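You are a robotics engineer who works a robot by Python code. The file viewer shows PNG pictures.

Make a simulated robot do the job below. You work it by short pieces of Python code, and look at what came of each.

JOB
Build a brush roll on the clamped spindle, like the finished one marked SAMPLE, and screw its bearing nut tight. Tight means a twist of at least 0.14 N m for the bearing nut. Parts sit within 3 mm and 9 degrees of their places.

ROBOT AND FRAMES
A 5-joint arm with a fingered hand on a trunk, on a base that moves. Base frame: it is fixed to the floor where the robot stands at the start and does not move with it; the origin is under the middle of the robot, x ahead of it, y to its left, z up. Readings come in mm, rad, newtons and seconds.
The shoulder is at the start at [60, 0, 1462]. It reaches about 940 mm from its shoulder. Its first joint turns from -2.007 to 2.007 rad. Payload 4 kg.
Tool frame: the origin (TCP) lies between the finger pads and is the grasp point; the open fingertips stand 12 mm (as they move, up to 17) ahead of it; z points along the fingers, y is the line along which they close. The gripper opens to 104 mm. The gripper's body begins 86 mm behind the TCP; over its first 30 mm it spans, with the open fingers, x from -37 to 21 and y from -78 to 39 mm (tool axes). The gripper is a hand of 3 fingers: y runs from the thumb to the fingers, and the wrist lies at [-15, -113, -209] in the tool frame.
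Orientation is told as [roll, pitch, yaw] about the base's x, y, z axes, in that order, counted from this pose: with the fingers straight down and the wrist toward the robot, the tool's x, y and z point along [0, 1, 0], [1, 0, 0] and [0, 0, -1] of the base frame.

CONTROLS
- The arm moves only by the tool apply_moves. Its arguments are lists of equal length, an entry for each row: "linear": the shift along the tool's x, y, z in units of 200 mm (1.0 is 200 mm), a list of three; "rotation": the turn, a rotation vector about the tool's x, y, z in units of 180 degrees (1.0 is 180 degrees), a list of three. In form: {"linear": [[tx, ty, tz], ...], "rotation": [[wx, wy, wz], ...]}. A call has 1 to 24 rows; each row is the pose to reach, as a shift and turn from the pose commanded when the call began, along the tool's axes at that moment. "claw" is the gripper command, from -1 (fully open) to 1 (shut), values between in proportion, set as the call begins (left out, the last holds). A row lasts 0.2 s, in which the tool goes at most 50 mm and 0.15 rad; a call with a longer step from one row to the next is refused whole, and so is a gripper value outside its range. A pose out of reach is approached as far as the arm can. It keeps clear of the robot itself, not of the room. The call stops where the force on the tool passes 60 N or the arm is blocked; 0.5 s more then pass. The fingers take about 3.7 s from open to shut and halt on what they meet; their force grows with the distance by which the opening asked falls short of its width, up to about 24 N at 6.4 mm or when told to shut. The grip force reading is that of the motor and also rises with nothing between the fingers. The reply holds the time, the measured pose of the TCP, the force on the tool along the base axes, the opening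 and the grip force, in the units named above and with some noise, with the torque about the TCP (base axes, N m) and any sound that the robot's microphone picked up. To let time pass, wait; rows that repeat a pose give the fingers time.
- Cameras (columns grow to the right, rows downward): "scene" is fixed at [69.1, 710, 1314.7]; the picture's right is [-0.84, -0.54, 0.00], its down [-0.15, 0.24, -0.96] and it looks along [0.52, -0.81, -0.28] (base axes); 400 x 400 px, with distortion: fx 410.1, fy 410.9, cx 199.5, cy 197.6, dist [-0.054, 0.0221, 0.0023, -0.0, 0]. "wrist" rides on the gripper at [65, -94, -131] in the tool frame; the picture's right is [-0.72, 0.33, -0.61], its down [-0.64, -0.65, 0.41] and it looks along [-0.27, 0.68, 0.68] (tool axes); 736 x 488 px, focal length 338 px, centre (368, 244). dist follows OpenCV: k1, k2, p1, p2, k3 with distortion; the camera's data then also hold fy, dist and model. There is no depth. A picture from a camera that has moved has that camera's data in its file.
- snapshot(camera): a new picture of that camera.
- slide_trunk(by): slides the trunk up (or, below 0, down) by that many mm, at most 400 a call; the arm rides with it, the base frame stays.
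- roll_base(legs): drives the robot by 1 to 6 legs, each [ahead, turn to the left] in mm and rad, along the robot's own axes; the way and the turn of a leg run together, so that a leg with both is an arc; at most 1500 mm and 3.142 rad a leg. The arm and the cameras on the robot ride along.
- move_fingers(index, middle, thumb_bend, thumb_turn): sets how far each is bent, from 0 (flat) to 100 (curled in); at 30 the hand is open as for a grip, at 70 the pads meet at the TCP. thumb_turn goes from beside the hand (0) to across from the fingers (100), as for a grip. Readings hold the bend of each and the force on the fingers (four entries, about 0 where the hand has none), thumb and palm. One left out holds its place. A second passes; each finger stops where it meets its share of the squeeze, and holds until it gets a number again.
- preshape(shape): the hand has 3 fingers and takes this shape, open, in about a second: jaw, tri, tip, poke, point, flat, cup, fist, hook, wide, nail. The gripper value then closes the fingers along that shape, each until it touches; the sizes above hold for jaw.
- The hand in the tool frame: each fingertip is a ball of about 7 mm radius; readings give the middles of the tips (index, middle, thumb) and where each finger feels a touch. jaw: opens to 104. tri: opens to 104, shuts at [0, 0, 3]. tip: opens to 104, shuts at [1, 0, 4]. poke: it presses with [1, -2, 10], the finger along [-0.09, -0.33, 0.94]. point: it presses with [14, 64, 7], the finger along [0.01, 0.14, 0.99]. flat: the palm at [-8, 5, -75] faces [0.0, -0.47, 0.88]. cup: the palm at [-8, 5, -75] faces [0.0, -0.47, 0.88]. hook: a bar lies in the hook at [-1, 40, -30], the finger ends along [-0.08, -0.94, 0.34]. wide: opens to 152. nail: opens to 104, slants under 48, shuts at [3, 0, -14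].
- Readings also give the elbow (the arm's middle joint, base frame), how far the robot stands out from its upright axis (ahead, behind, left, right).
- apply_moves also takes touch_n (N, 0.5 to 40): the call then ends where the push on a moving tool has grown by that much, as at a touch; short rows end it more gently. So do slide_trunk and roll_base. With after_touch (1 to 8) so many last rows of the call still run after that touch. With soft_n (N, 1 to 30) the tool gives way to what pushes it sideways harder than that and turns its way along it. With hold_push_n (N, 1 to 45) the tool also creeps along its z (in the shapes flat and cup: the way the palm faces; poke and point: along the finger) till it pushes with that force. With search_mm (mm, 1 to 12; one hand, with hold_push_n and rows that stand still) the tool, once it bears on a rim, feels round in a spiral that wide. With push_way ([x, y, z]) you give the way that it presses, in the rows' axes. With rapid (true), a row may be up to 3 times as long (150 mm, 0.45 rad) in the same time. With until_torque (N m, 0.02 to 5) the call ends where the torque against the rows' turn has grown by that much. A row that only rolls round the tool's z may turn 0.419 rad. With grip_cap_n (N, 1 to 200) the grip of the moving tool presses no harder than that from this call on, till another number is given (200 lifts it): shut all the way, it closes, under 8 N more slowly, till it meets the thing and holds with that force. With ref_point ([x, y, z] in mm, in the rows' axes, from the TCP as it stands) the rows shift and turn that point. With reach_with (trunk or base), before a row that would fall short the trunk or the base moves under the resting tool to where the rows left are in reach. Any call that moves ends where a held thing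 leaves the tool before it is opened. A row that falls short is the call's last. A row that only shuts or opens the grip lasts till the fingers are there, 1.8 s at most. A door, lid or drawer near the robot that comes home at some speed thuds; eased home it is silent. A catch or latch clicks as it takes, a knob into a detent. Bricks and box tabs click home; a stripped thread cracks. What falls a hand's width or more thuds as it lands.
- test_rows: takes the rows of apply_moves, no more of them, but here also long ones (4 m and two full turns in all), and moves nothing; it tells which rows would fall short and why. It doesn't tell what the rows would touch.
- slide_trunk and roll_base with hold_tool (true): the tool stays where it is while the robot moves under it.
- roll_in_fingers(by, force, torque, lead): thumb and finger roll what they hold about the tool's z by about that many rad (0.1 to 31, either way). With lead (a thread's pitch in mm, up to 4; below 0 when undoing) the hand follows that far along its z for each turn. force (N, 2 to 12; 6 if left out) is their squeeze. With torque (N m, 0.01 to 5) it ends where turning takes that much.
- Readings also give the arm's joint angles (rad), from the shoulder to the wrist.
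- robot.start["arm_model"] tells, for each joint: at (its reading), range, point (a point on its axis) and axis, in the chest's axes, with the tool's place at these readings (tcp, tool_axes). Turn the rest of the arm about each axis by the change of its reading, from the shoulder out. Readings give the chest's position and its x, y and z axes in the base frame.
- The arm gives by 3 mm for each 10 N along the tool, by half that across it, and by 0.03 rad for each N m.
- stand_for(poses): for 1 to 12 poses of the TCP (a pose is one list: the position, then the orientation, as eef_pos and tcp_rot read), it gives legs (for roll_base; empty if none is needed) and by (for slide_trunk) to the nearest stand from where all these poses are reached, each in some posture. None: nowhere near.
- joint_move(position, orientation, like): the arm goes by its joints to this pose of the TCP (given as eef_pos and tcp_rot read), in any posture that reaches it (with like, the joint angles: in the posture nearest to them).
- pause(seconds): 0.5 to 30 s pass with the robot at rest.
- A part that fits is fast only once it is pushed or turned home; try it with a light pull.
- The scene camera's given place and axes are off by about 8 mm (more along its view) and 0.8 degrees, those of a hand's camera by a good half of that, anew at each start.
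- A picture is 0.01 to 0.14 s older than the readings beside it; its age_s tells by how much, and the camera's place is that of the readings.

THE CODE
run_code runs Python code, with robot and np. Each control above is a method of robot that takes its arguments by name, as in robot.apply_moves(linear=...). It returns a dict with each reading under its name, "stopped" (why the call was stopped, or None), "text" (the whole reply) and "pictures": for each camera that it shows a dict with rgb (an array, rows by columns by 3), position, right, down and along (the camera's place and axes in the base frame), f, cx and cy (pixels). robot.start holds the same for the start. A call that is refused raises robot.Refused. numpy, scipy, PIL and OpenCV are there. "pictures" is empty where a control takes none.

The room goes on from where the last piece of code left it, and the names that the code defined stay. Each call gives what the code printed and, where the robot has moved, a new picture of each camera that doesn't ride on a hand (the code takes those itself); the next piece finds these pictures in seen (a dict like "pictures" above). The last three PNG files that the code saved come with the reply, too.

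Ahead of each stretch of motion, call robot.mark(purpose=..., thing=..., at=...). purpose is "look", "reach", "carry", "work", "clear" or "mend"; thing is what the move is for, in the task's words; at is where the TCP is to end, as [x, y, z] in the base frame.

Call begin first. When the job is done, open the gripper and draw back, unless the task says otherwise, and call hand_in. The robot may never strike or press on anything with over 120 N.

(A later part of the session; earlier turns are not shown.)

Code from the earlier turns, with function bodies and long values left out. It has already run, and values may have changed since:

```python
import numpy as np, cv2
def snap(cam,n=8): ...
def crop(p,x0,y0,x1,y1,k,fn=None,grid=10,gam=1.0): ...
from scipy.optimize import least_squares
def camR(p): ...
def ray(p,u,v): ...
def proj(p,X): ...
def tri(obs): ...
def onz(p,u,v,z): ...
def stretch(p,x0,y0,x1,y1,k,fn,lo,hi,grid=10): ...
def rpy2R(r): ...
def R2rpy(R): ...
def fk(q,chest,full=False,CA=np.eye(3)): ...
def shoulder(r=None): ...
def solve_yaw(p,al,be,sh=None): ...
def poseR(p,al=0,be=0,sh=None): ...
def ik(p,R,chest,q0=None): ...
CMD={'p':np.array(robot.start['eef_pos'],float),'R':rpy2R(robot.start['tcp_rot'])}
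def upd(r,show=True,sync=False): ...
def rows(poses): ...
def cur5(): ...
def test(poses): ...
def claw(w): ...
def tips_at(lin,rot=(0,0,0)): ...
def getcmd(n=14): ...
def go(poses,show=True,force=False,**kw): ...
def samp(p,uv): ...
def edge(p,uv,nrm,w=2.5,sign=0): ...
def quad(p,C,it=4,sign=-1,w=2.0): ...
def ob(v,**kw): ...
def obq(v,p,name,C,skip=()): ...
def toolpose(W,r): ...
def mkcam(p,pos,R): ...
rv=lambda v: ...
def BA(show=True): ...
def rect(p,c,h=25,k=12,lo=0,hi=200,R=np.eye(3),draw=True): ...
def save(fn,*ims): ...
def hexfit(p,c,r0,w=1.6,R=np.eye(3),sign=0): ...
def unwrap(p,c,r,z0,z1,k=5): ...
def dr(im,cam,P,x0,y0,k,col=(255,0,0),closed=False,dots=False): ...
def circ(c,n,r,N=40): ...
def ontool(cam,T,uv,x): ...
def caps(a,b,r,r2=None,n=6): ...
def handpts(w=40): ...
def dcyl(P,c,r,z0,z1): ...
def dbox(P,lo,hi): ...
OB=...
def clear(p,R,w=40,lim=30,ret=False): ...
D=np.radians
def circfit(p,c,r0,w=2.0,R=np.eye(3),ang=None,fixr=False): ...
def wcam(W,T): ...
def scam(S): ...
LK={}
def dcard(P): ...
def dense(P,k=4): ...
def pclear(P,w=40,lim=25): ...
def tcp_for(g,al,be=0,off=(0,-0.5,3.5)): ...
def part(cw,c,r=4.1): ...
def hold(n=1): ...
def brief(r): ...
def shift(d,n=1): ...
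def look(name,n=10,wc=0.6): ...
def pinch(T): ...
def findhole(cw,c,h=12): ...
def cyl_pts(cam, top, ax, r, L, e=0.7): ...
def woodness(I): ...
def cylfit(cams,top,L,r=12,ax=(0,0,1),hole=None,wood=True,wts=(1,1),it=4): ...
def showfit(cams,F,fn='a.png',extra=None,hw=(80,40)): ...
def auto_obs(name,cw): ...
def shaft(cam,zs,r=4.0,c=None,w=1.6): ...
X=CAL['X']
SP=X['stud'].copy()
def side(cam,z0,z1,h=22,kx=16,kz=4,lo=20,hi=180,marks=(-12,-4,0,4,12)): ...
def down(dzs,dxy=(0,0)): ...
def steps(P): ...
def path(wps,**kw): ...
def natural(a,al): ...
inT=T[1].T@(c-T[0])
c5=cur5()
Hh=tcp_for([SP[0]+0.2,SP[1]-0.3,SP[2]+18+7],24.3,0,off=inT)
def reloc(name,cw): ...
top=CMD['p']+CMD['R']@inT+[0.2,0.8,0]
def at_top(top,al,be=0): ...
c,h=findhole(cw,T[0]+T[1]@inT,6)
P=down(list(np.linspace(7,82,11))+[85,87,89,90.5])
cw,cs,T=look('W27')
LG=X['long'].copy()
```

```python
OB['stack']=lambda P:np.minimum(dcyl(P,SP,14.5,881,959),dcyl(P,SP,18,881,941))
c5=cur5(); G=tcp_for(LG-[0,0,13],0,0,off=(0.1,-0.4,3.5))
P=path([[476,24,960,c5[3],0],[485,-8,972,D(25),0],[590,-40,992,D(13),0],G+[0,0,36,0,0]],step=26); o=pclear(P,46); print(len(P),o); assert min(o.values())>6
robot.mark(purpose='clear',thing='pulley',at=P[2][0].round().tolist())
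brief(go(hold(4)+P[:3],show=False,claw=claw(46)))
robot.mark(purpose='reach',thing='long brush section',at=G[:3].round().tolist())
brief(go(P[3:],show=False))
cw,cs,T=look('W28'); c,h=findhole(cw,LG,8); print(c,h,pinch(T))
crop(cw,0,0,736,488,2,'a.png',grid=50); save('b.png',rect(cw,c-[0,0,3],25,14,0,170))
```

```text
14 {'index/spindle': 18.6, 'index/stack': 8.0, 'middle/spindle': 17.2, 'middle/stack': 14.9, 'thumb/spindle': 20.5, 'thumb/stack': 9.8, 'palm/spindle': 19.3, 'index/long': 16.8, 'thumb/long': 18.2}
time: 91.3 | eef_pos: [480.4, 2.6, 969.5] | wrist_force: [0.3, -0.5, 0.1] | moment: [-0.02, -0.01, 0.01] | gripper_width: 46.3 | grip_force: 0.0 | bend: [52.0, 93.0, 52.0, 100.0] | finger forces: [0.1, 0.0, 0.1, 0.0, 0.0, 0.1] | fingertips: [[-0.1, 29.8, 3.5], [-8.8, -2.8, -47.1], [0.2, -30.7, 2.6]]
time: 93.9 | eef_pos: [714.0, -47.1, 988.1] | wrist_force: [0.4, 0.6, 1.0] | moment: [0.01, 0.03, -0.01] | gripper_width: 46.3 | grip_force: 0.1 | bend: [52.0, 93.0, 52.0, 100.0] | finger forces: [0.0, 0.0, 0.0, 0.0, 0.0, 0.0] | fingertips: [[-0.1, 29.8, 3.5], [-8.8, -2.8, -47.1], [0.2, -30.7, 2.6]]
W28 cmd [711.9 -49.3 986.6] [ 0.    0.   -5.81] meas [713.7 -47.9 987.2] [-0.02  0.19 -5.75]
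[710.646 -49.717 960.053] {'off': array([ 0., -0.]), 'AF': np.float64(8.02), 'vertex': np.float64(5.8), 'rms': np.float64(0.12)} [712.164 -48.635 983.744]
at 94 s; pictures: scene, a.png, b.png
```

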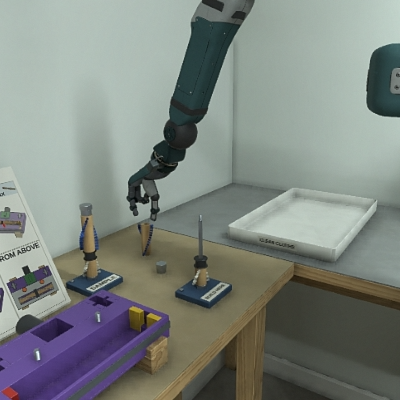

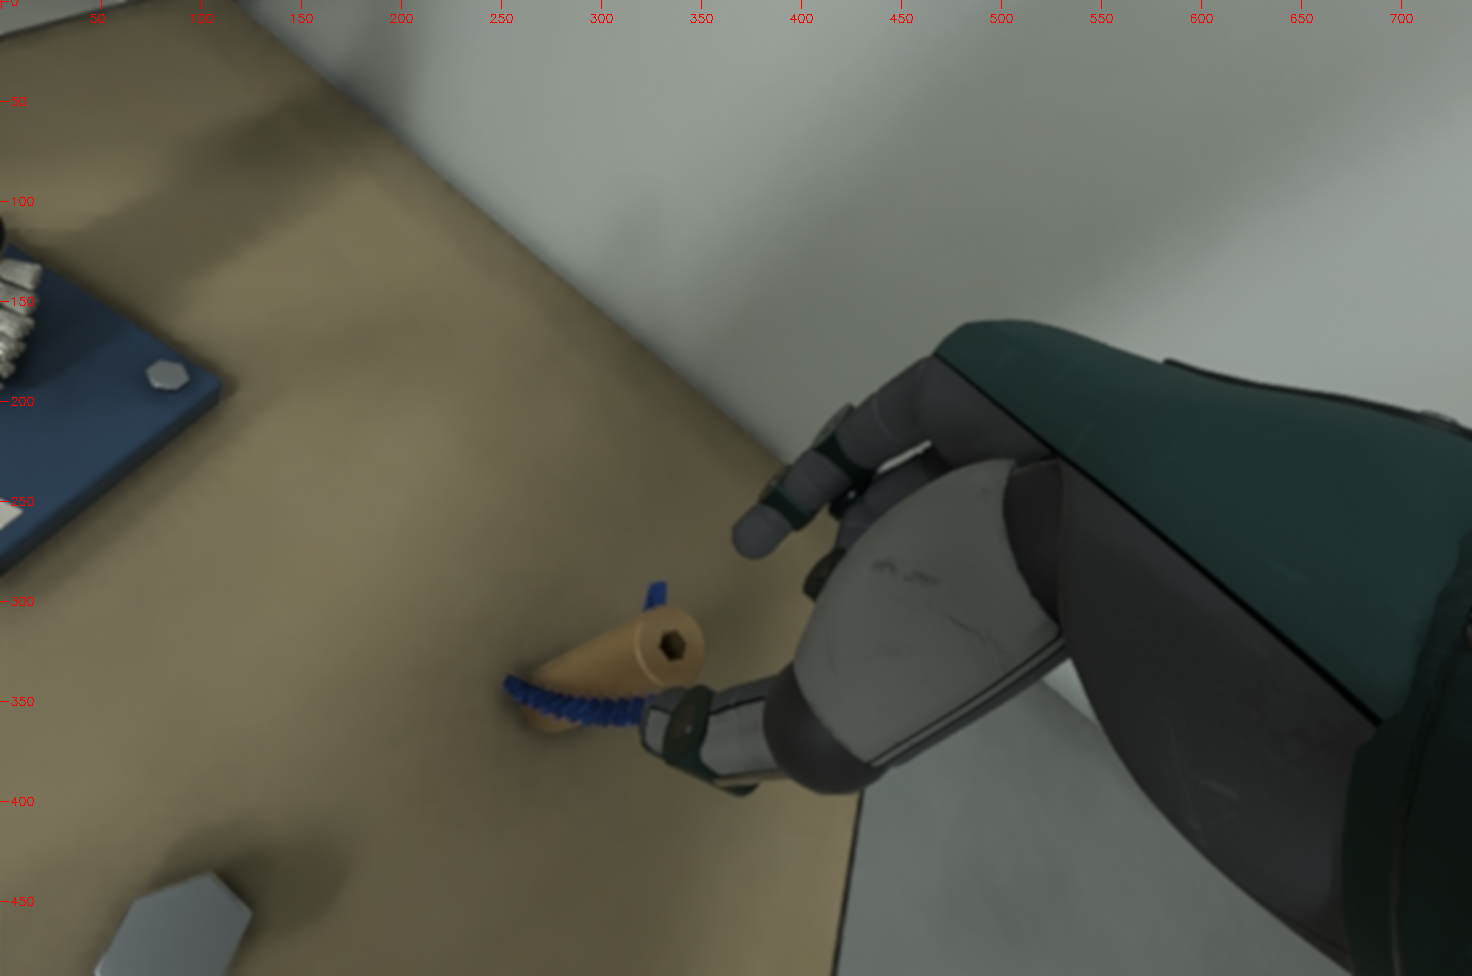

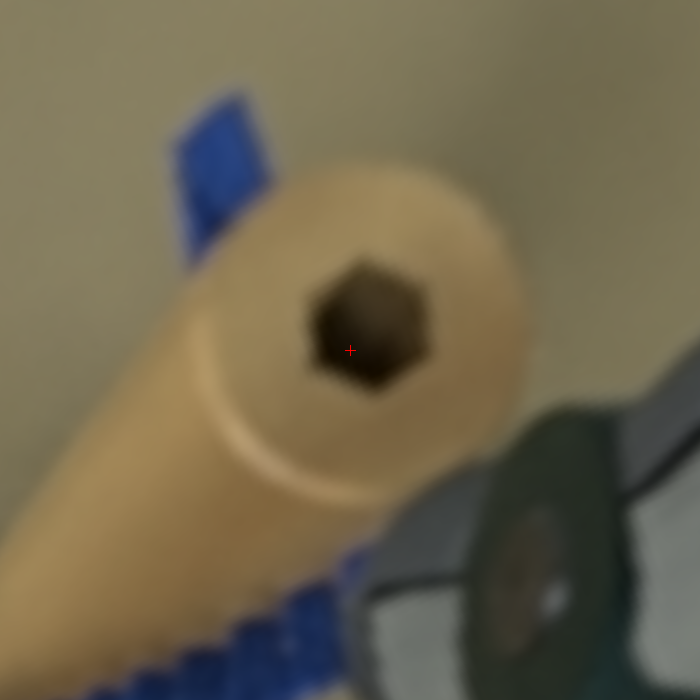

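```python
G=tcp_for([710.3,-50,948],0,0,off=(0.1,-0.4,3.5))
brief(go(path([G],step=12),show=False))
cw,cs,T=look('W29'); c,h=findhole(cw,LG,8); print(c,h,pinch(T))
F=cylfit([cw,cs],c,80,hole=proj(cw,c)); showfit([cw,cs],F)
```

```text
time: 95.1 | eef_pos: [710.4, -48.8, 950.4] | wrist_force: [1.0, 0.9, 0.6] | moment: [-0.01, -0.01, 0.03] | gripper_width: 46.3 | grip_force: 0.1 | bend: [52.0, 93.0, 52.0, 100.0] | finger forces: [0.0, 0.0, 0.0, 0.0, 0.0, 0.1] | fingertips: [[-0.1, 29.8, 3.5], [-8.8, -2.8, -47.1], [0.2, -30.7, 2.6]]
W29 cmd [710.7 -50.1 951.5] [ 0.    0.   -5.92] meas [711.2 -48.9 950.5] [-0.02  0.06 -5.78]
[711.306 -50.187 960.053] {'off': array([-0.,  0.]), 'AF': np.float64(8.26), 'vertex': np.float64(5.9), 'rms': np.float64(0.07)} [710.441 -49.53  948.045]
{'top': array([711.794, -50.488, 959.481]), 'bot': array([710.986, -49.62 , 879.49 ]), 'tilt': array([ 0.579, -0.622]), 'sd': array([0.507, 0.401, 0.626, 0.231, 0.219]), 'n': [83, 54], 'med': np.float64(0.20350391651059258)}
at 95 s; pictures: scene, a.png
```

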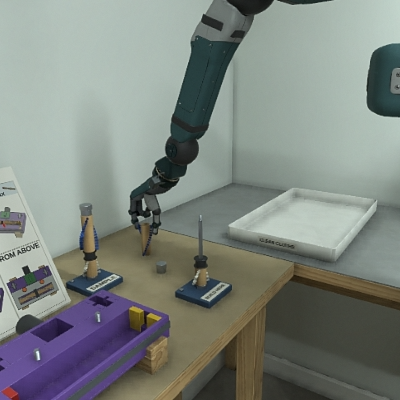

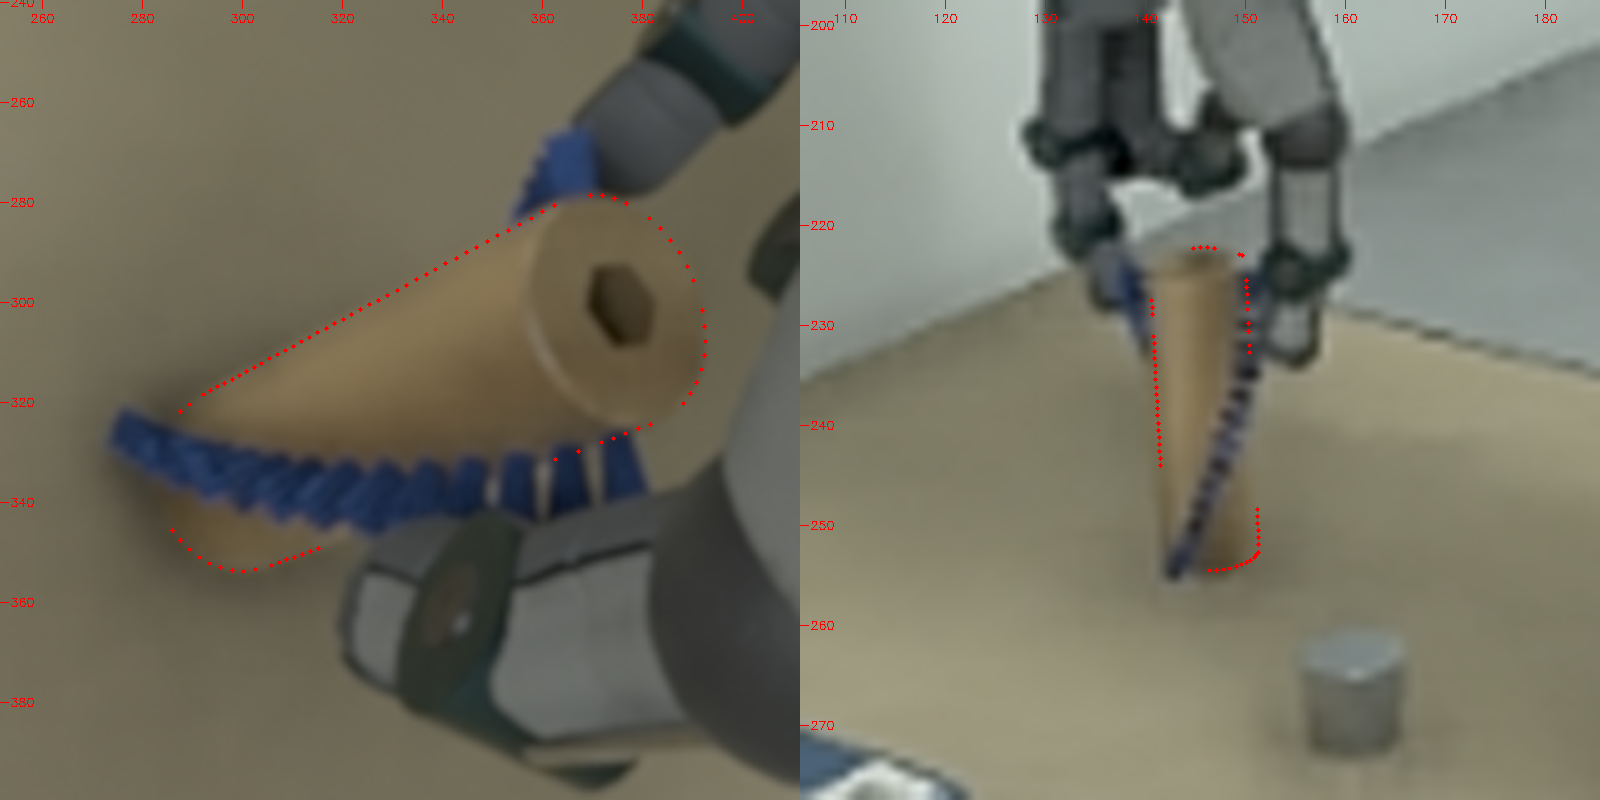

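```python
robot.mark(purpose='work',thing='long brush section',at=G[:3].round().tolist())
r=brief(upd(robot.roll_in_fingers(by=0.97,force=4),False)); CMD['p'],CMD['R']=getcmd()
cw,cs,T=look('W30'); c,h=findhole(cw,LG,12); print(c,h,pinch(T))
F=cylfit([cw,cs],c,80,hole=proj(cw,c)); showfit([cw,cs],F); save('b.png',rect(cw,c-[0,0,3],25,14,0,170))
```

```text
time: 104.3 | eef_pos: [710.5, -48.9, 950.8] | wrist_force: [-0.8, -0.5, 0.1] | mean force: [-0.14, -0.19, 0.11] | moment: [-0.03, 0.0, 0.0] | gripper_width: 30.1 | grip_force: 0.1 | bend: [57.0, 93.0, 63.0, 100.0] | finger forces: [0.0, 0.1, 0.0, 0.0, 0.1, 0.0] | fingertips: [[9.8, 24.3, 4.6], [-8.8, -2.8, -47.1], [-10.3, -24.7, 3.8]] | fingers rolled: 0.995 | strokes: 3
W30 cmd [710.5 -49.7 952.1] [-0.01  0.   -6.08] meas [711.3 -48.9 950.7] [-0.02  0.05 -5.79]
[709.546 -53.297 960.053] {'off': array([-0.02, -0.02]), 'AF': np.float64(8.31), 'vertex': np.float64(41.4), 'rms': np.float64(0.1)} [710.557 -49.6   947.362]
{'top': array([711.244, -54.766, 957.728]), 'bot': array([707.248, -53.504, 877.838]), 'tilt': array([ 2.866, -0.905]), 'sd': array([0.489, 0.433, 0.671, 0.233, 0.201]), 'n': [87, 80], 'med': np.float64(0.32389276435083986)}
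at 105 s; pictures: scene, a.png, b.png
```

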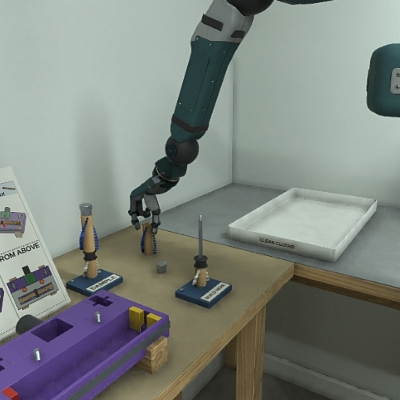

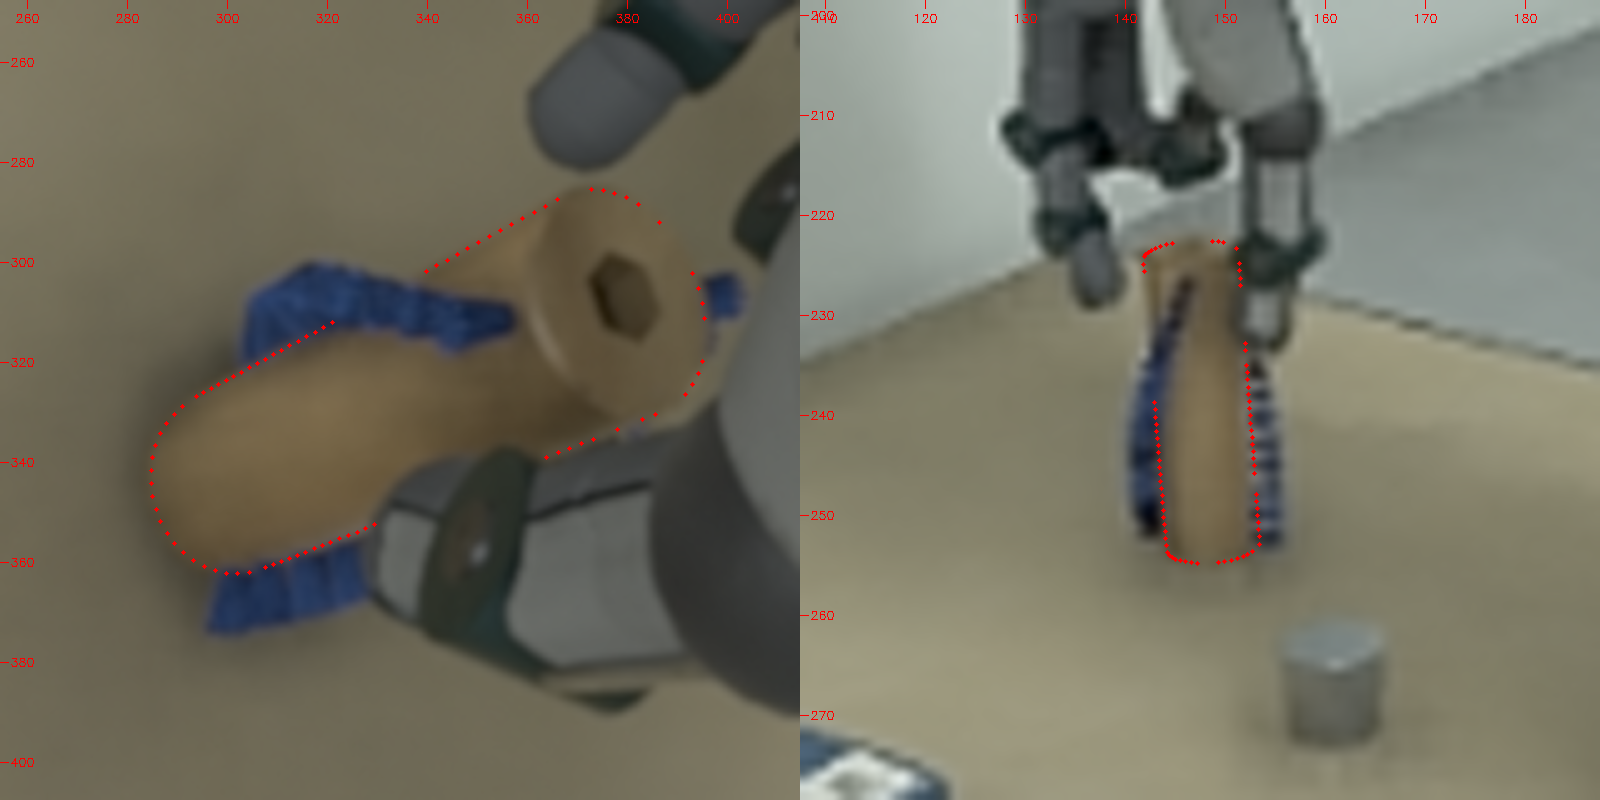

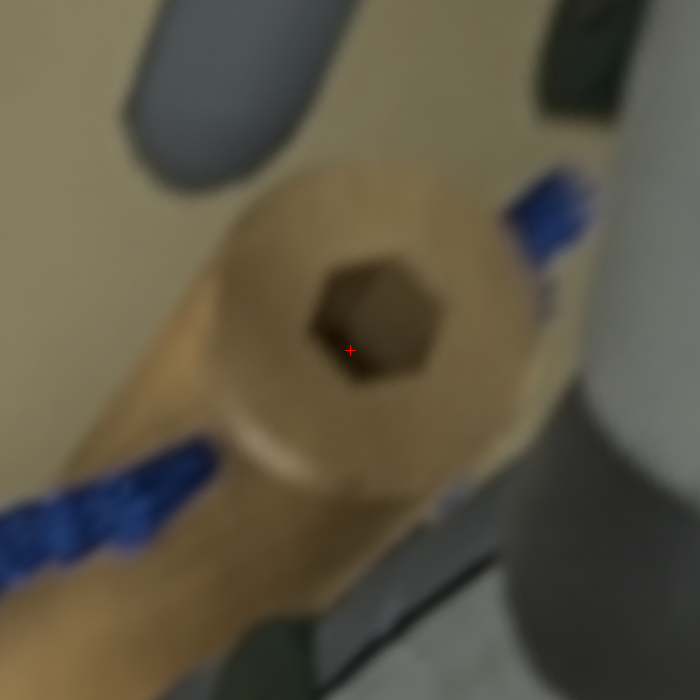

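```python
G=tcp_for([707.8,-54,949.5],0,0,off=(0.1,-0.4,3.5))
brief(go(path([G],n=3),show=False,claw=claw(46)))
cw,cs,T=look('W31'); c,h=findhole(cw,[708,-54,960],12); print(c,h,pinch(T))
F=cylfit([cw,cs],c,80,hole=proj(cw,c)); showfit([cw,cs],F); save('b.png',unwrap(cs,c,17,876,966,6),unwrap(cw,c,17,876,966,6))
```

```text
time: 105.5 | eef_pos: [708.7, -54.0, 952.3] | wrist_force: [0.0, 0.3, 0.1] | moment: [-0.02, 0.0, -0.02] | gripper_width: 45.3 | grip_force: 0.0 | bend: [52.0, 93.0, 52.0, 100.0] | finger forces: [0.0, 0.1, 0.0, 0.0, 0.1, 0.0] | fingertips: [[0.8, 29.1, 4.1], [-8.8, -2.8, -47.1], [0.5, -31.2, 3.7]]
W31 cmd [708.2 -54.1 953. ] [ 0.   0.  -6.3] meas [708.7 -54.  952.3] [-0.19  0.05 -5.98]
[707.665 -53.475 960.   ] {'off': array([-0.01, -0.01]), 'AF': np.float64(8.39), 'vertex': np.float64(39.2), 'rms': np.float64(0.08)} [707.41  -53.353 948.836]
{'top': array([707.195, -53.25 , 960.519]), 'bot': array([706.726, -52.36 , 880.526]), 'tilt': array([ 0.336, -0.637]), 'sd': array([0.572, 0.452, 0.74 , 0.266, 0.204]), 'n': [100, 70], 'med': np.float64(0.36298669272687734)}
at 106 s; pictures: scene, a.png, b.png
```

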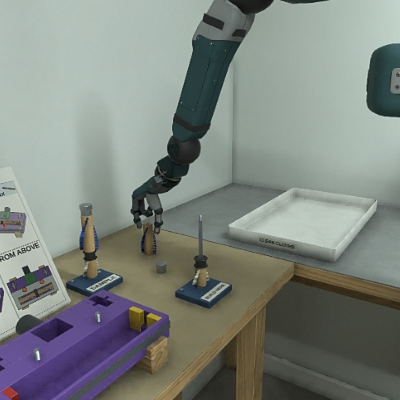

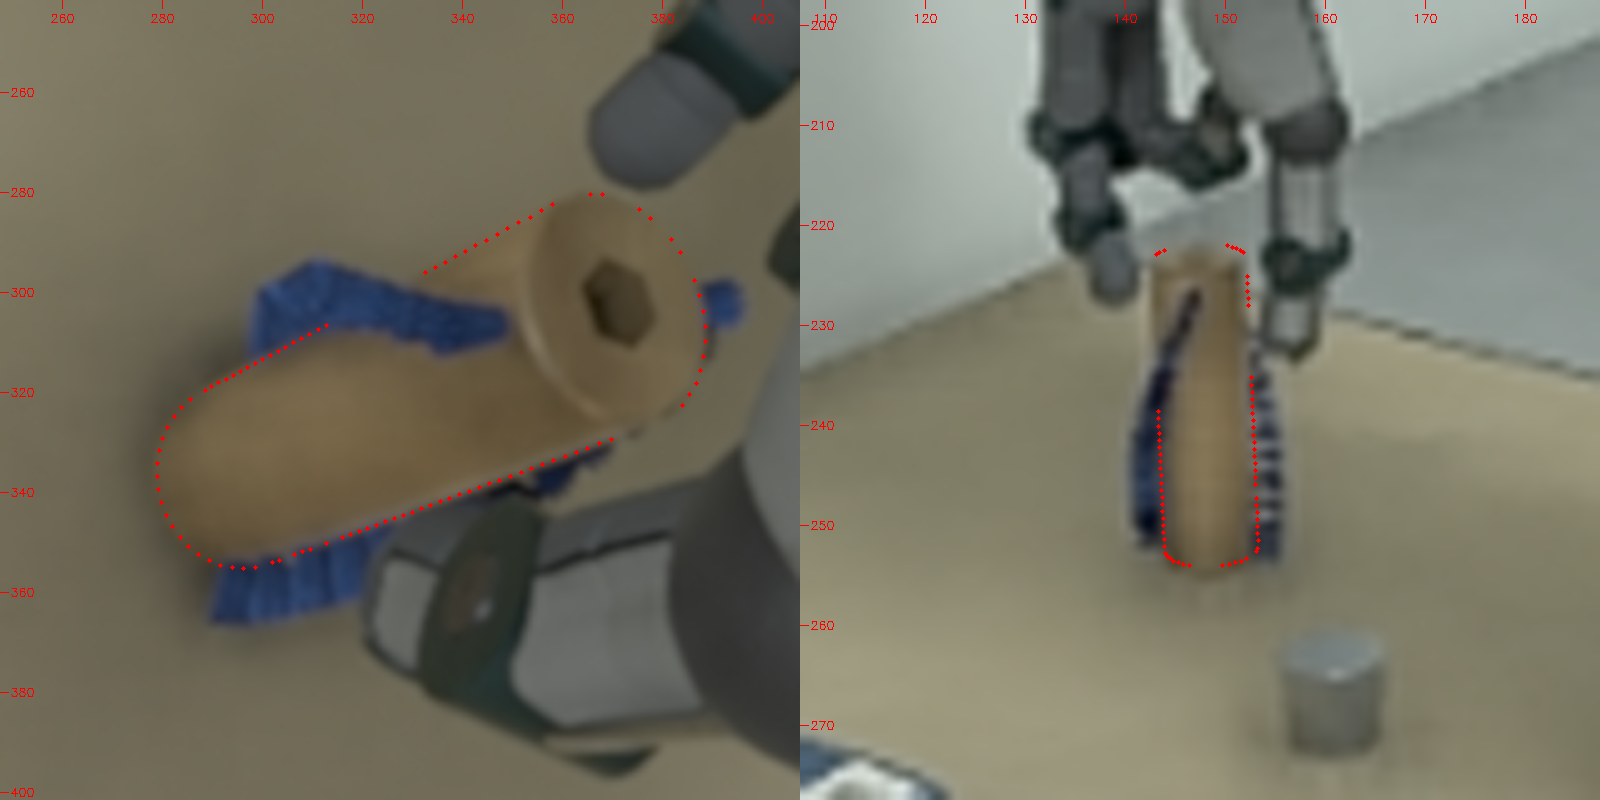

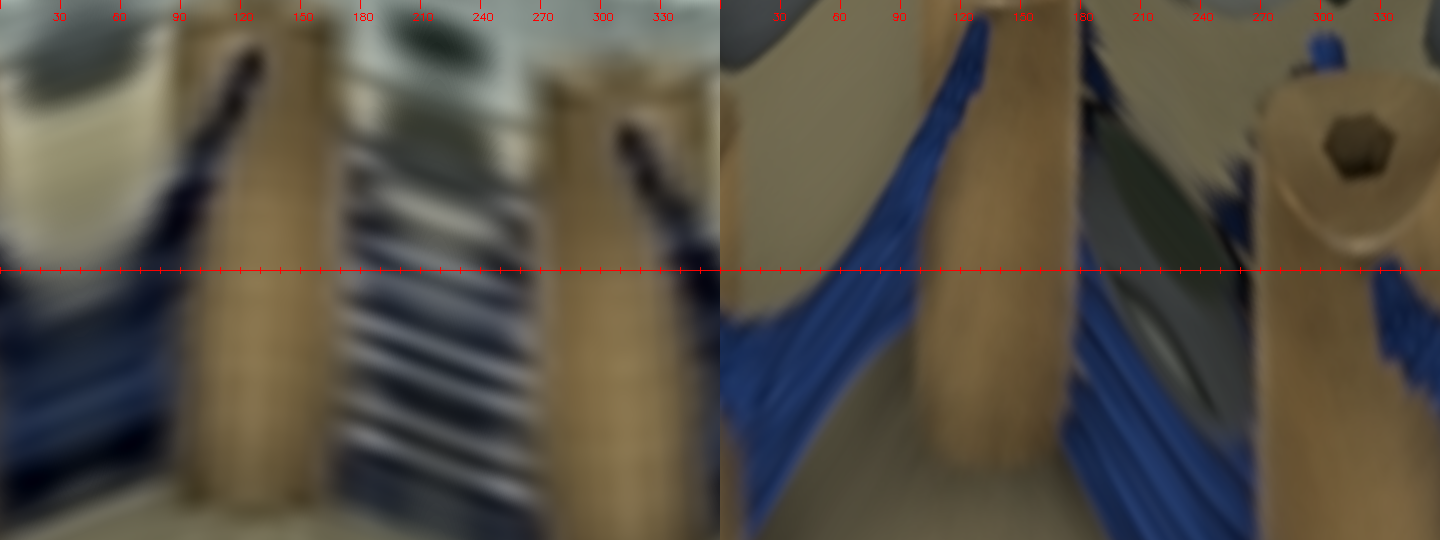

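```python
r=brief(upd(robot.roll_in_fingers(by=-0.1,force=4),False)); CMD['p'],CMD['R']=getcmd()
cw,cs,T=look('W32'); c,h=findhole(cw,[708,-54,960],12); print(c,h,pinch(T),natural(c,0))
F=cylfit([cw,cs],c,80,hole=proj(cw,c)); showfit([cw,cs],F); save('b.png',unwrap(cs,c,17,876,966,6),unwrap(cw,c,17,876,966,6))
```

```text
time: 110.9 | eef_pos: [708.7, -54.0, 952.3] | wrist_force: [0.1, -0.1, -0.2] | mean force: [0.1, -0.07, 0.04] | moment: [0.0, -0.04, 0.02] | gripper_width: 36.4 | grip_force: 0.1 | bend: [55.0, 92.0, 55.0, 100.0] | finger forces: [0.0, 0.0, 0.0, 0.0, 0.0, 0.1] | fingertips: [[1.3, 25.6, 5.6], [-8.8, -2.8, -47.1], [-1.4, -28.2, 3.9]] | fingers rolled: -0.105 | strokes: 1
W32 cmd [708.8 -54.2 953.2] [ 0.01 -0.03 -6.14] meas [708.4 -54.  951.9] [-0.19  0.09 -5.98]
[707.545 -54.115 960.   ] {'off': array([0.  , 0.01]), 'AF': np.float64(8.38), 'vertex': np.float64(45.6), 'rms': np.float64(0.08)} [707.336 -54.071 947.922] 11.042608634221734
{'top': array([709.308, -55.647, 957.516]), 'bot': array([707.485, -53.982, 877.554]), 'tilt': array([ 1.307, -1.193]), 'sd': array([0.449, 0.373, 0.614, 0.228, 0.185]), 'n': [104, 87], 'med': np.float64(0.46951274736884074)}
at 111 s; pictures: scene, a.png, b.png
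```

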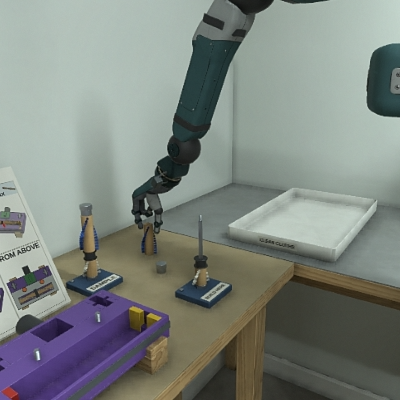

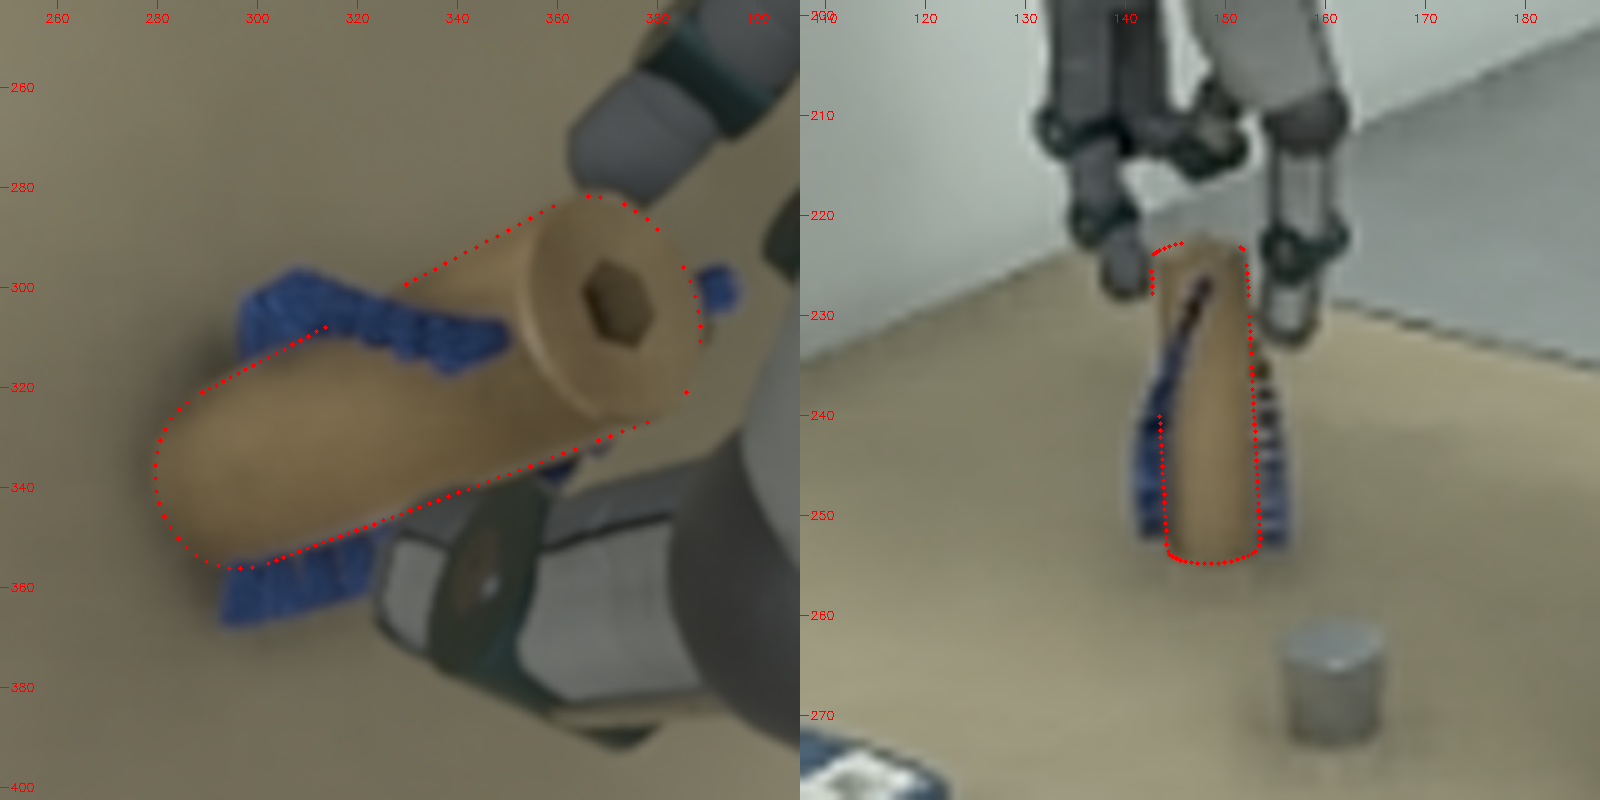

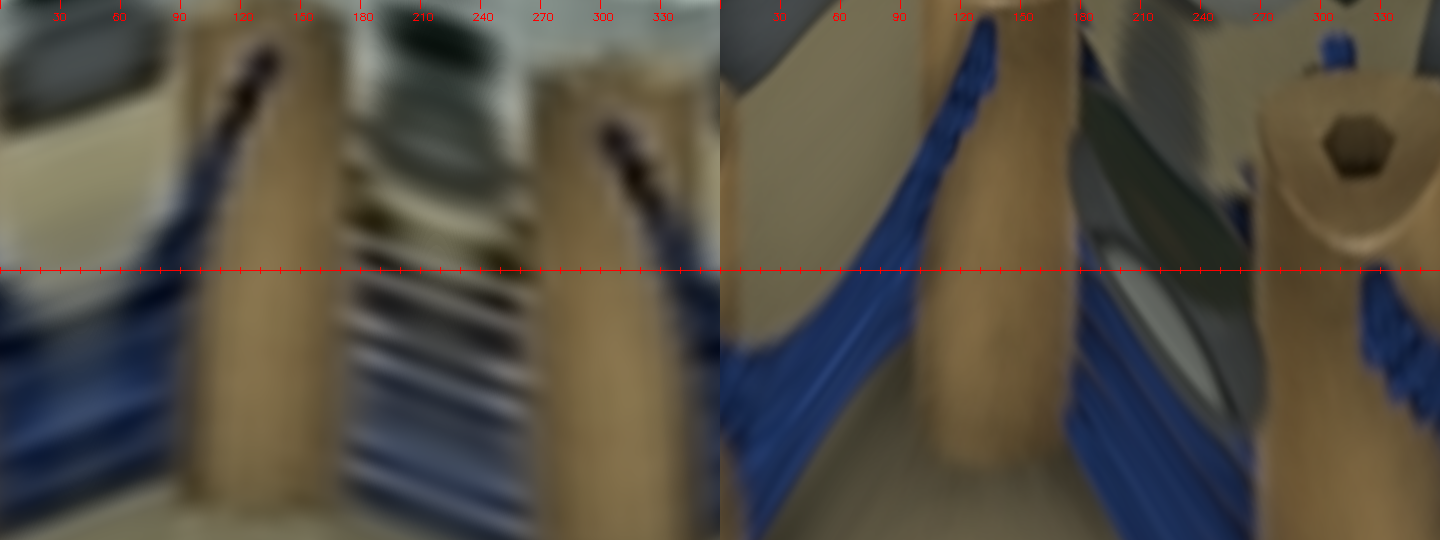

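```python
r=brief(go(shift([0,0,0.5])*4,show=False,claw=1,grip_cap_n=8))
cw,cs,T=look('W33'); c,h=findhole(cw,[708,-54,960],8); print(c,h,pinch(T),proj(cw,c))
inT=T[1].T@(c-T[0]); print('top in tool',inT)
assert min(r['finger forces'][0],r['finger forces'][4])>3
Hh=tcp_for([SP[0]-0.3,SP[1],SP[2]+80+7],0,0,off=inT); c5=cur5()
P=path([[c5[0]-8,c5[1]+3,c5[2]+40],[600,-2,1100],[505,39,Hh[2]+6],Hh],step=22); print(len(P),pclear(P,30))
m=min(dcyl((p+R@inT-[0,0,80])[None],SP,21,881,1051)[0] for p,R in dense(P)); print(m); assert m>5
robot.mark(purpose='carry',thing='long brush section',at=[round(Hh[0]),round(Hh[1]),1032])
brief(go(P,show=False))
cw,cs,T=look('W34'); cw,T=reloc('W34',cw); c,h=findhole(cw,T[0]+T[1]@inT,6); print(c-SP,h,proj(cw,c))
F=cylfit([cw,cs],c,80,hole=proj(cw,c)); showfit([cw,cs],F,'b.png',extra=[SP]); print(F['top']-SP,F['bot']-SP)
save('a.png',side(cw,1000,1160,kx=14,kz=6,h=24),side(cs,1000,1160,kx=14,kz=6,h=24))
```

```text
time: 112.6 | eef_pos: [708.1, -53.6, 952.4] | wrist_force: [0.3, 0.2, 0.3] | mean force: [-0.23, 0.11, -0.26] | moment: [-0.01, 0.03, 0.01] | gripper_width: 29.6 | grip_force: 8.0 | bend: [59.0, 99.0, 57.0, 100.0] | finger forces: [6.8, 0.0, 0.0, 0.1, 6.8, 0.0] | fingertips: [[-1.2, 21.3, 4.5], [-7.7, -3.4, -55.1], [-0.3, -24.1, 2.1]] | touch: [[-0.7, 15.8, 3.8], -, [0.5, -18.7, 2.7]]
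W33 cmd [708.8 -54.2 953.7] [ 0.01 -0.03 -6.14] meas [708.6 -53.8 952.7] [-0.2   0.07 -5.99]
[709.155 -54.165 960.   ] {'off': array([ 0.  , -0.01]), 'AF': np.float64(8.37), 'vertex': np.float64(43.1), 'rms': np.float64(0.1)} [707.275 -54.647 949.971] [372.47  301.331]
top in tool [-0.088  0.415 -6.731]
18 {'index/long': -6.9, 'middle/long': 19.4, 'thumb/long': -1.8}
6.530388801613299
time: 116.7 | eef_pos: [485.3, 46.3, 1130.2] | wrist_force: [-0.7, 0.0, -0.6] | moment: [-0.02, 0.02, 0.0] | gripper_width: 29.6 | grip_force: 7.3 | bend: [59.0, 100.0, 57.0, 100.0] | finger forces: [6.8, 0.0, 0.0, 0.0, 6.8, 0.0] | fingertips: [[-1.2, 21.3, 4.5], [-7.8, -2.4, -58.4], [-0.3, -24.1, 2.1]] | touch: [[-0.9, 16.7, 3.9], -, [1.1, -17.7, 3.3]]
W34 cmd [ 486.1   47.2 1130.8] [0.   0.   4.76] meas [ 484.8   46.3 1129.8] [-0.13  0.03  4.74]
reloc 10 [-0.241 -0.257 -0.232 -0.84   0.465  0.143] 1.3
[-1.124 -0.669 86.38 ] {'off': array([ 0.  , -0.02]), 'AF': np.float64(8.34), 'vertex': np.float64(54.7), 'rms': np.float64(0.09)} [372.504 301.48 ]
{'top': array([ 485.009,   46.899, 1137.855]), 'bot': array([ 481.755,   46.682, 1057.922]), 'tilt': array([2.333, 0.156]), 'sd': array([0.268, 0.157, 0.307, 0.155, 0.119]), 'n': [88, 79], 'med': np.float64(0.2002512859222143)}
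[-1.836 -0.237 87.325] [-5.091 -0.454  7.392]
at 117 s; pictures: scene, b.png, a.png
```

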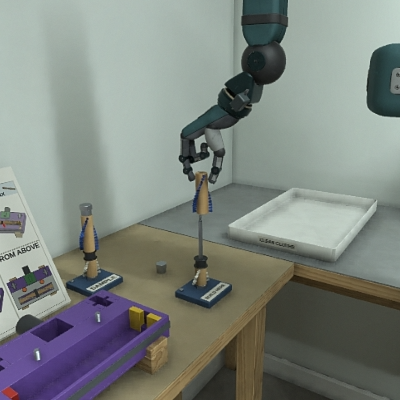

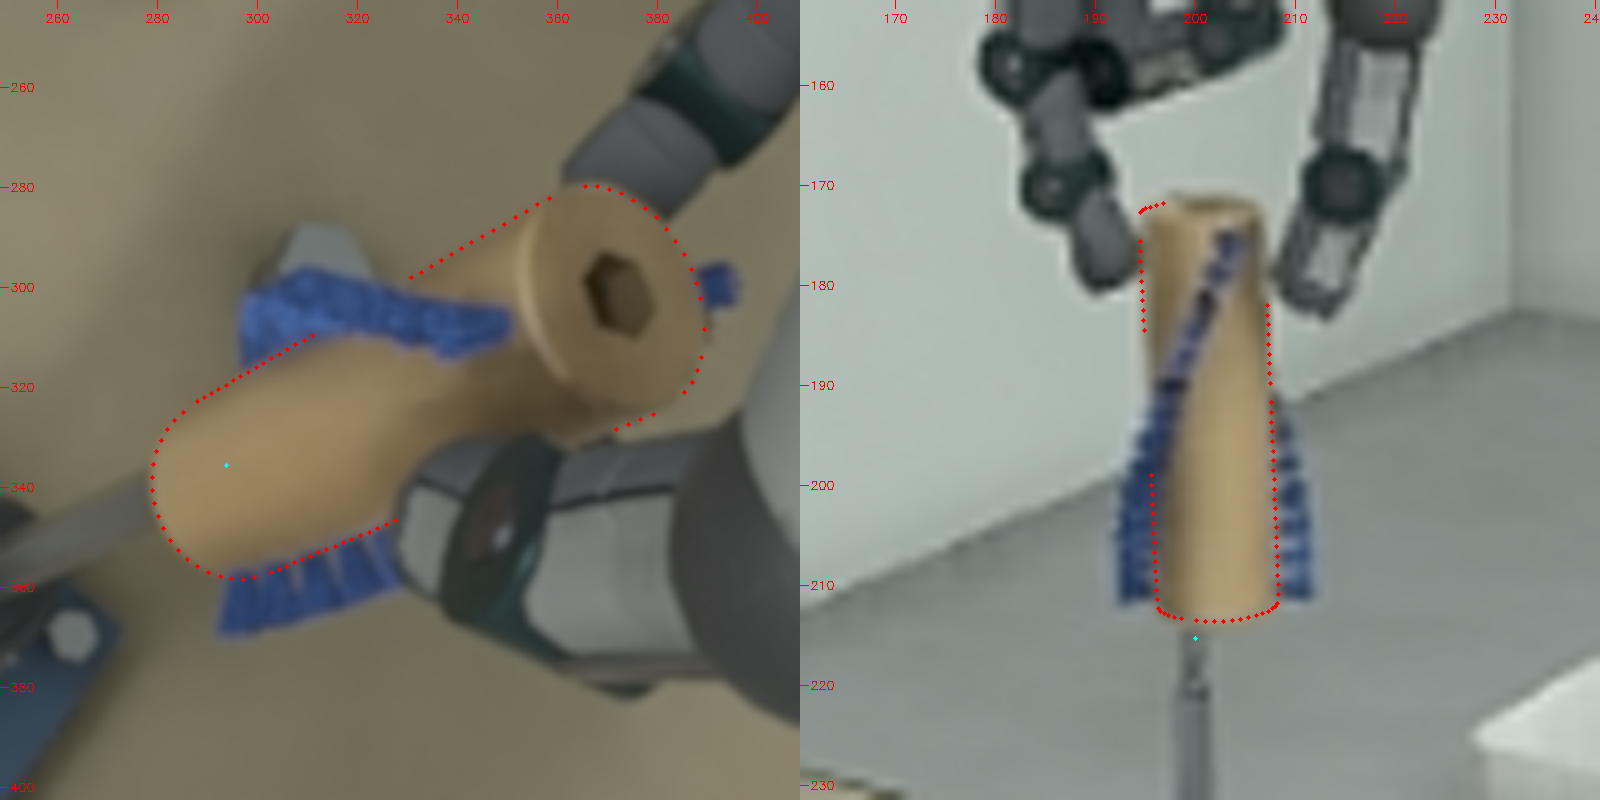

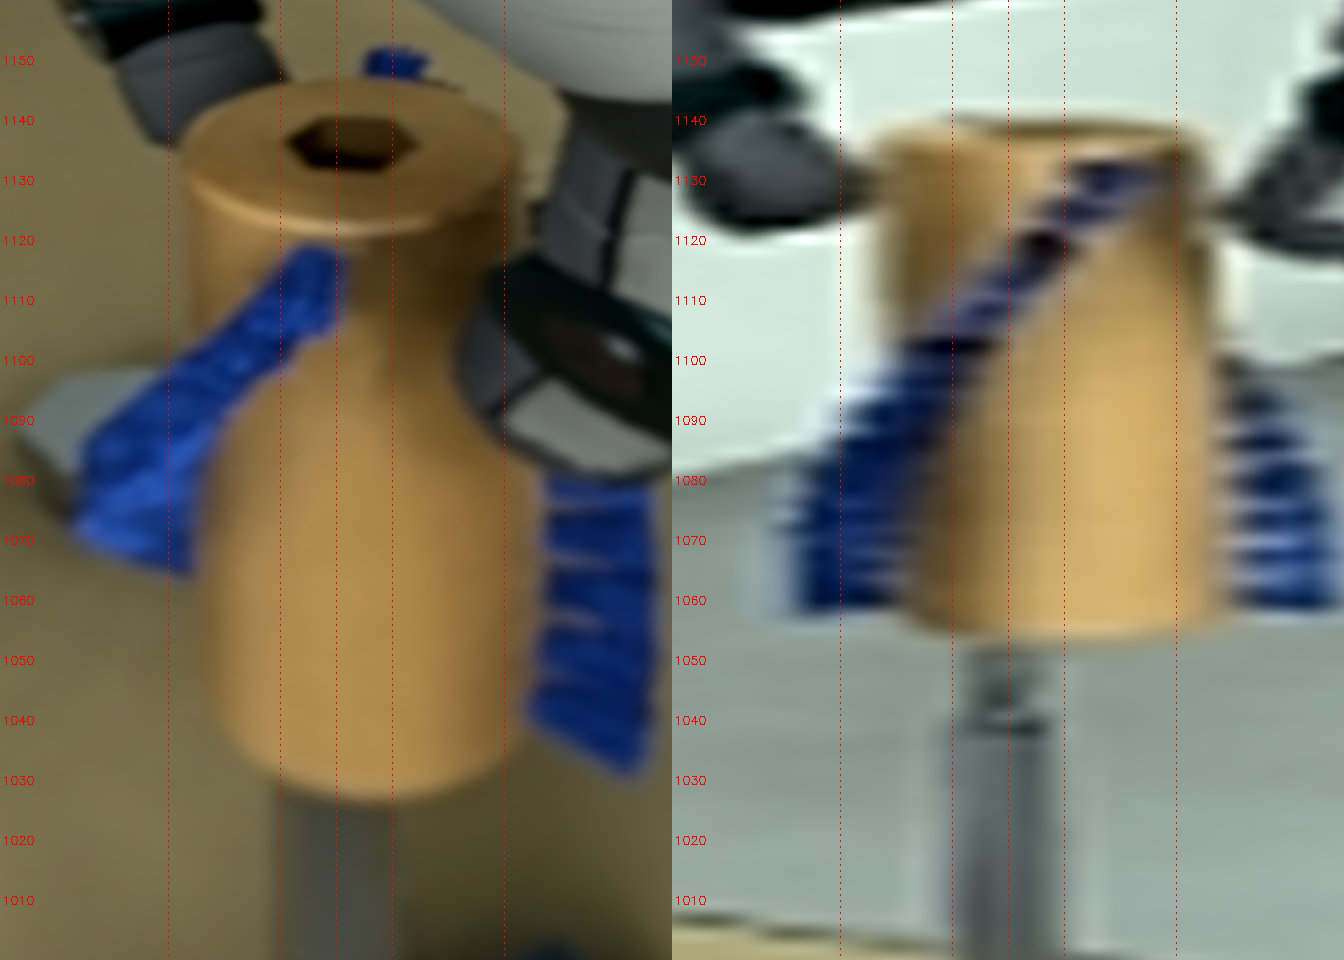

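```python
del OB['long']
inB=inT+np.array([-0.5,-2.3,80]); bot=CMD['p']+CMD['R']@inB+[5.1,0.0,0]
def at_bot(b,al,be):
    g=tcp_for(b,al,be,off=inB); return (g[:3],poseR(g[:3],g[3],g[4]))
brief(go([at_bot(bot-[0,0,d],0,-1.6) for d in (2,4)],show=False))
cw,cs,T=look('W35'); cw,T=reloc('W35',cw); c,h=findhole(cw,T[0]+T[1]@inT,6); print(c-SP,h,proj(cw,c))
F=cylfit([cw,cs],c,80,hole=proj(cw,c)); print(F['top']-SP,F['bot']-SP,F['tilt'])
save('a.png',side(cw,1000,1160,kx=14,kz=6,h=24),side(cs,1000,1160,kx=14,kz=6,h=24))
```

```text
time: 117.4 | eef_pos: [487.6, 47.0, 1126.7] | wrist_force: [0.0, 0.4, -0.3] | moment: [0.0, 0.01, -0.01] | gripper_width: 29.6 | grip_force: 8.0 | bend: [59.0, 100.0, 57.0, 100.0] | finger forces: [6.7, 0.1, 0.0, 0.0, 6.7, 0.0] | fingertips: [[-1.2, 21.3, 4.5], [-7.8, -2.4, -58.4], [-0.3, -24.1, 2.1]] | touch: [[-0.8, 16.2, 3.6], -, [0.5, -17.7, 3.4]]
W35 cmd [ 489.2   47.  1126.8] [-0.   -1.6   4.67] meas [ 488.5   46.4 1126.4] [-0.09 -1.33  4.64]
reloc 10 [-0.88  -0.587 -0.024 -1.165  1.539  0.021] 2.4
[ 1.377 -1.053 82.835] {'off': array([ 0.02, -0.02]), 'AF': np.float64(8.46), 'vertex': np.float64(54.5), 'rms': np.float64(0.08)} [372.485 301.481]
[ 0.711 -0.635 83.714] [-0.447 -0.806  3.723] [0.83  0.122]
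at 117 s; pictures: scene, a.png
```

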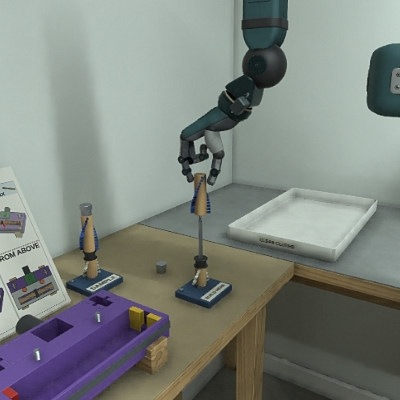

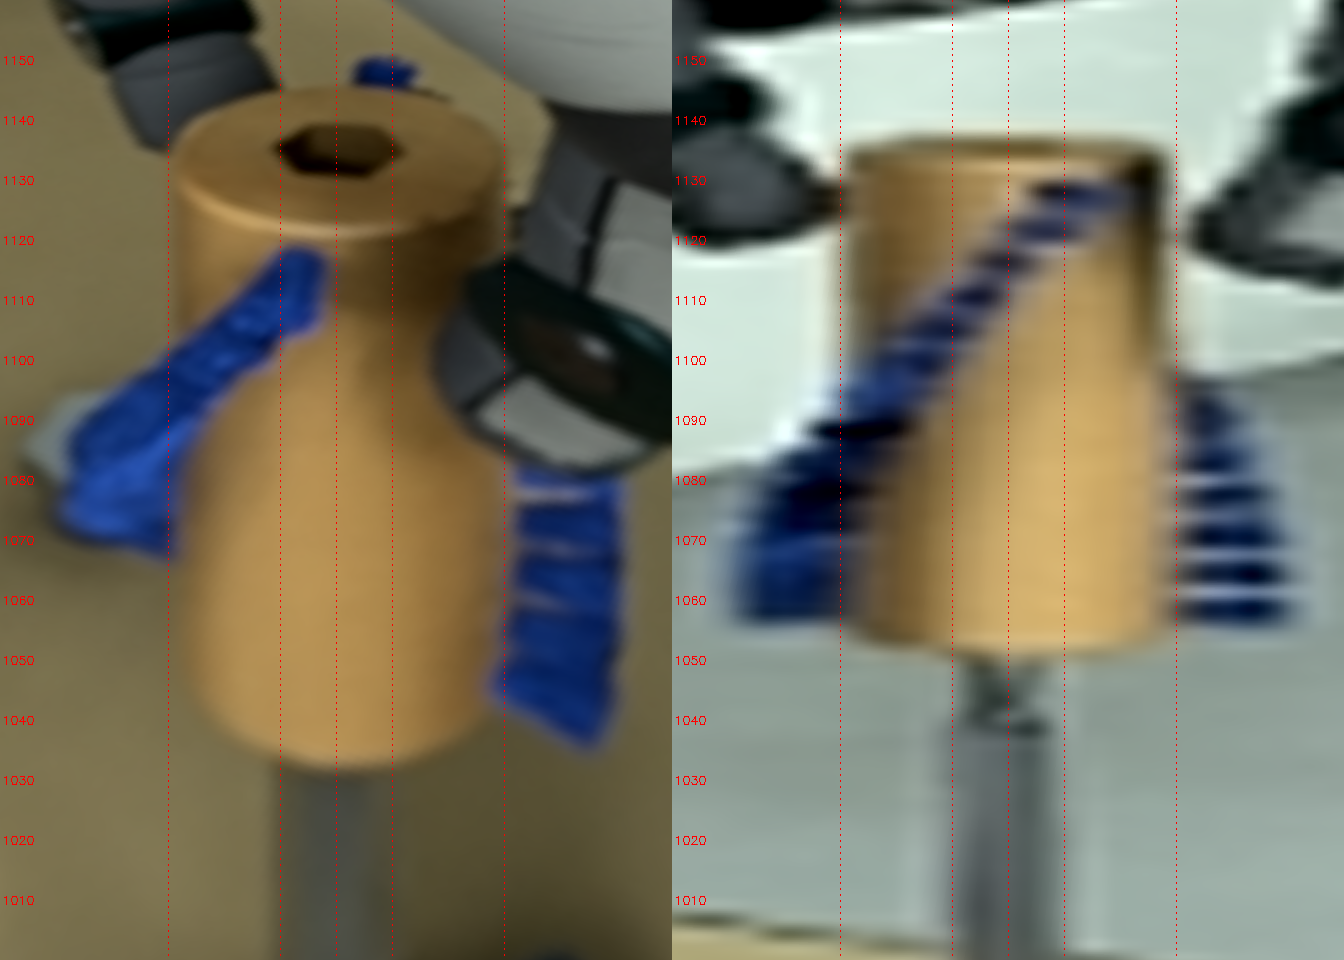

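```python
P=down([2,5,8,11,13,15,17,20,25,32,40,48,56,64,72,80,87,91,93.5,95.5,97],(0.1,0.6))
r=brief(go(P,show=False,touch_n=3))
cw,cs,T=look('W36'); print(T[0]+T[1]@inT)
save('a.png',side(cw,880,1130,kx=8,kz=4,h=42,lo=0),side(cs,880,1130,kx=8,kz=4,h=42,lo=0))
```

```text
time: 123.1 | eef_pos: [489.2, 47.2, 1032.4] | wrist_force: [0.8, -1.4, 1.8] | moment: [0.0, 0.04, 0.03] | gripper_width: 31.4 | grip_force: 7.9 | bend: [60.0, 100.0, 57.0, 100.0] | finger forces: [7.4, 0.0, 0.1, 0.0, 7.5, 0.0] | fingertips: [[-0.3, 20.4, 2.4], [-7.8, -2.4, -58.4], [-0.3, -24.1, 2.1]] | touch: [[-0.1, 15.8, 2.9], -, [1.0, -18.7, 2.9]] | stopped in row 21: the force on the tool changed by as much as was asked; the commanded pose now lies on the row's line, as far along as the tool got
W36 cmd [ 489.1   47.8 1031.4] [ 0.04 -1.52  4.68] meas [ 489.    46.4 1031.6] [-0.07 -1.36  4.68]
[ 489.328   47.169 1038.212]
at 123 s; pictures: scene, a.png
```

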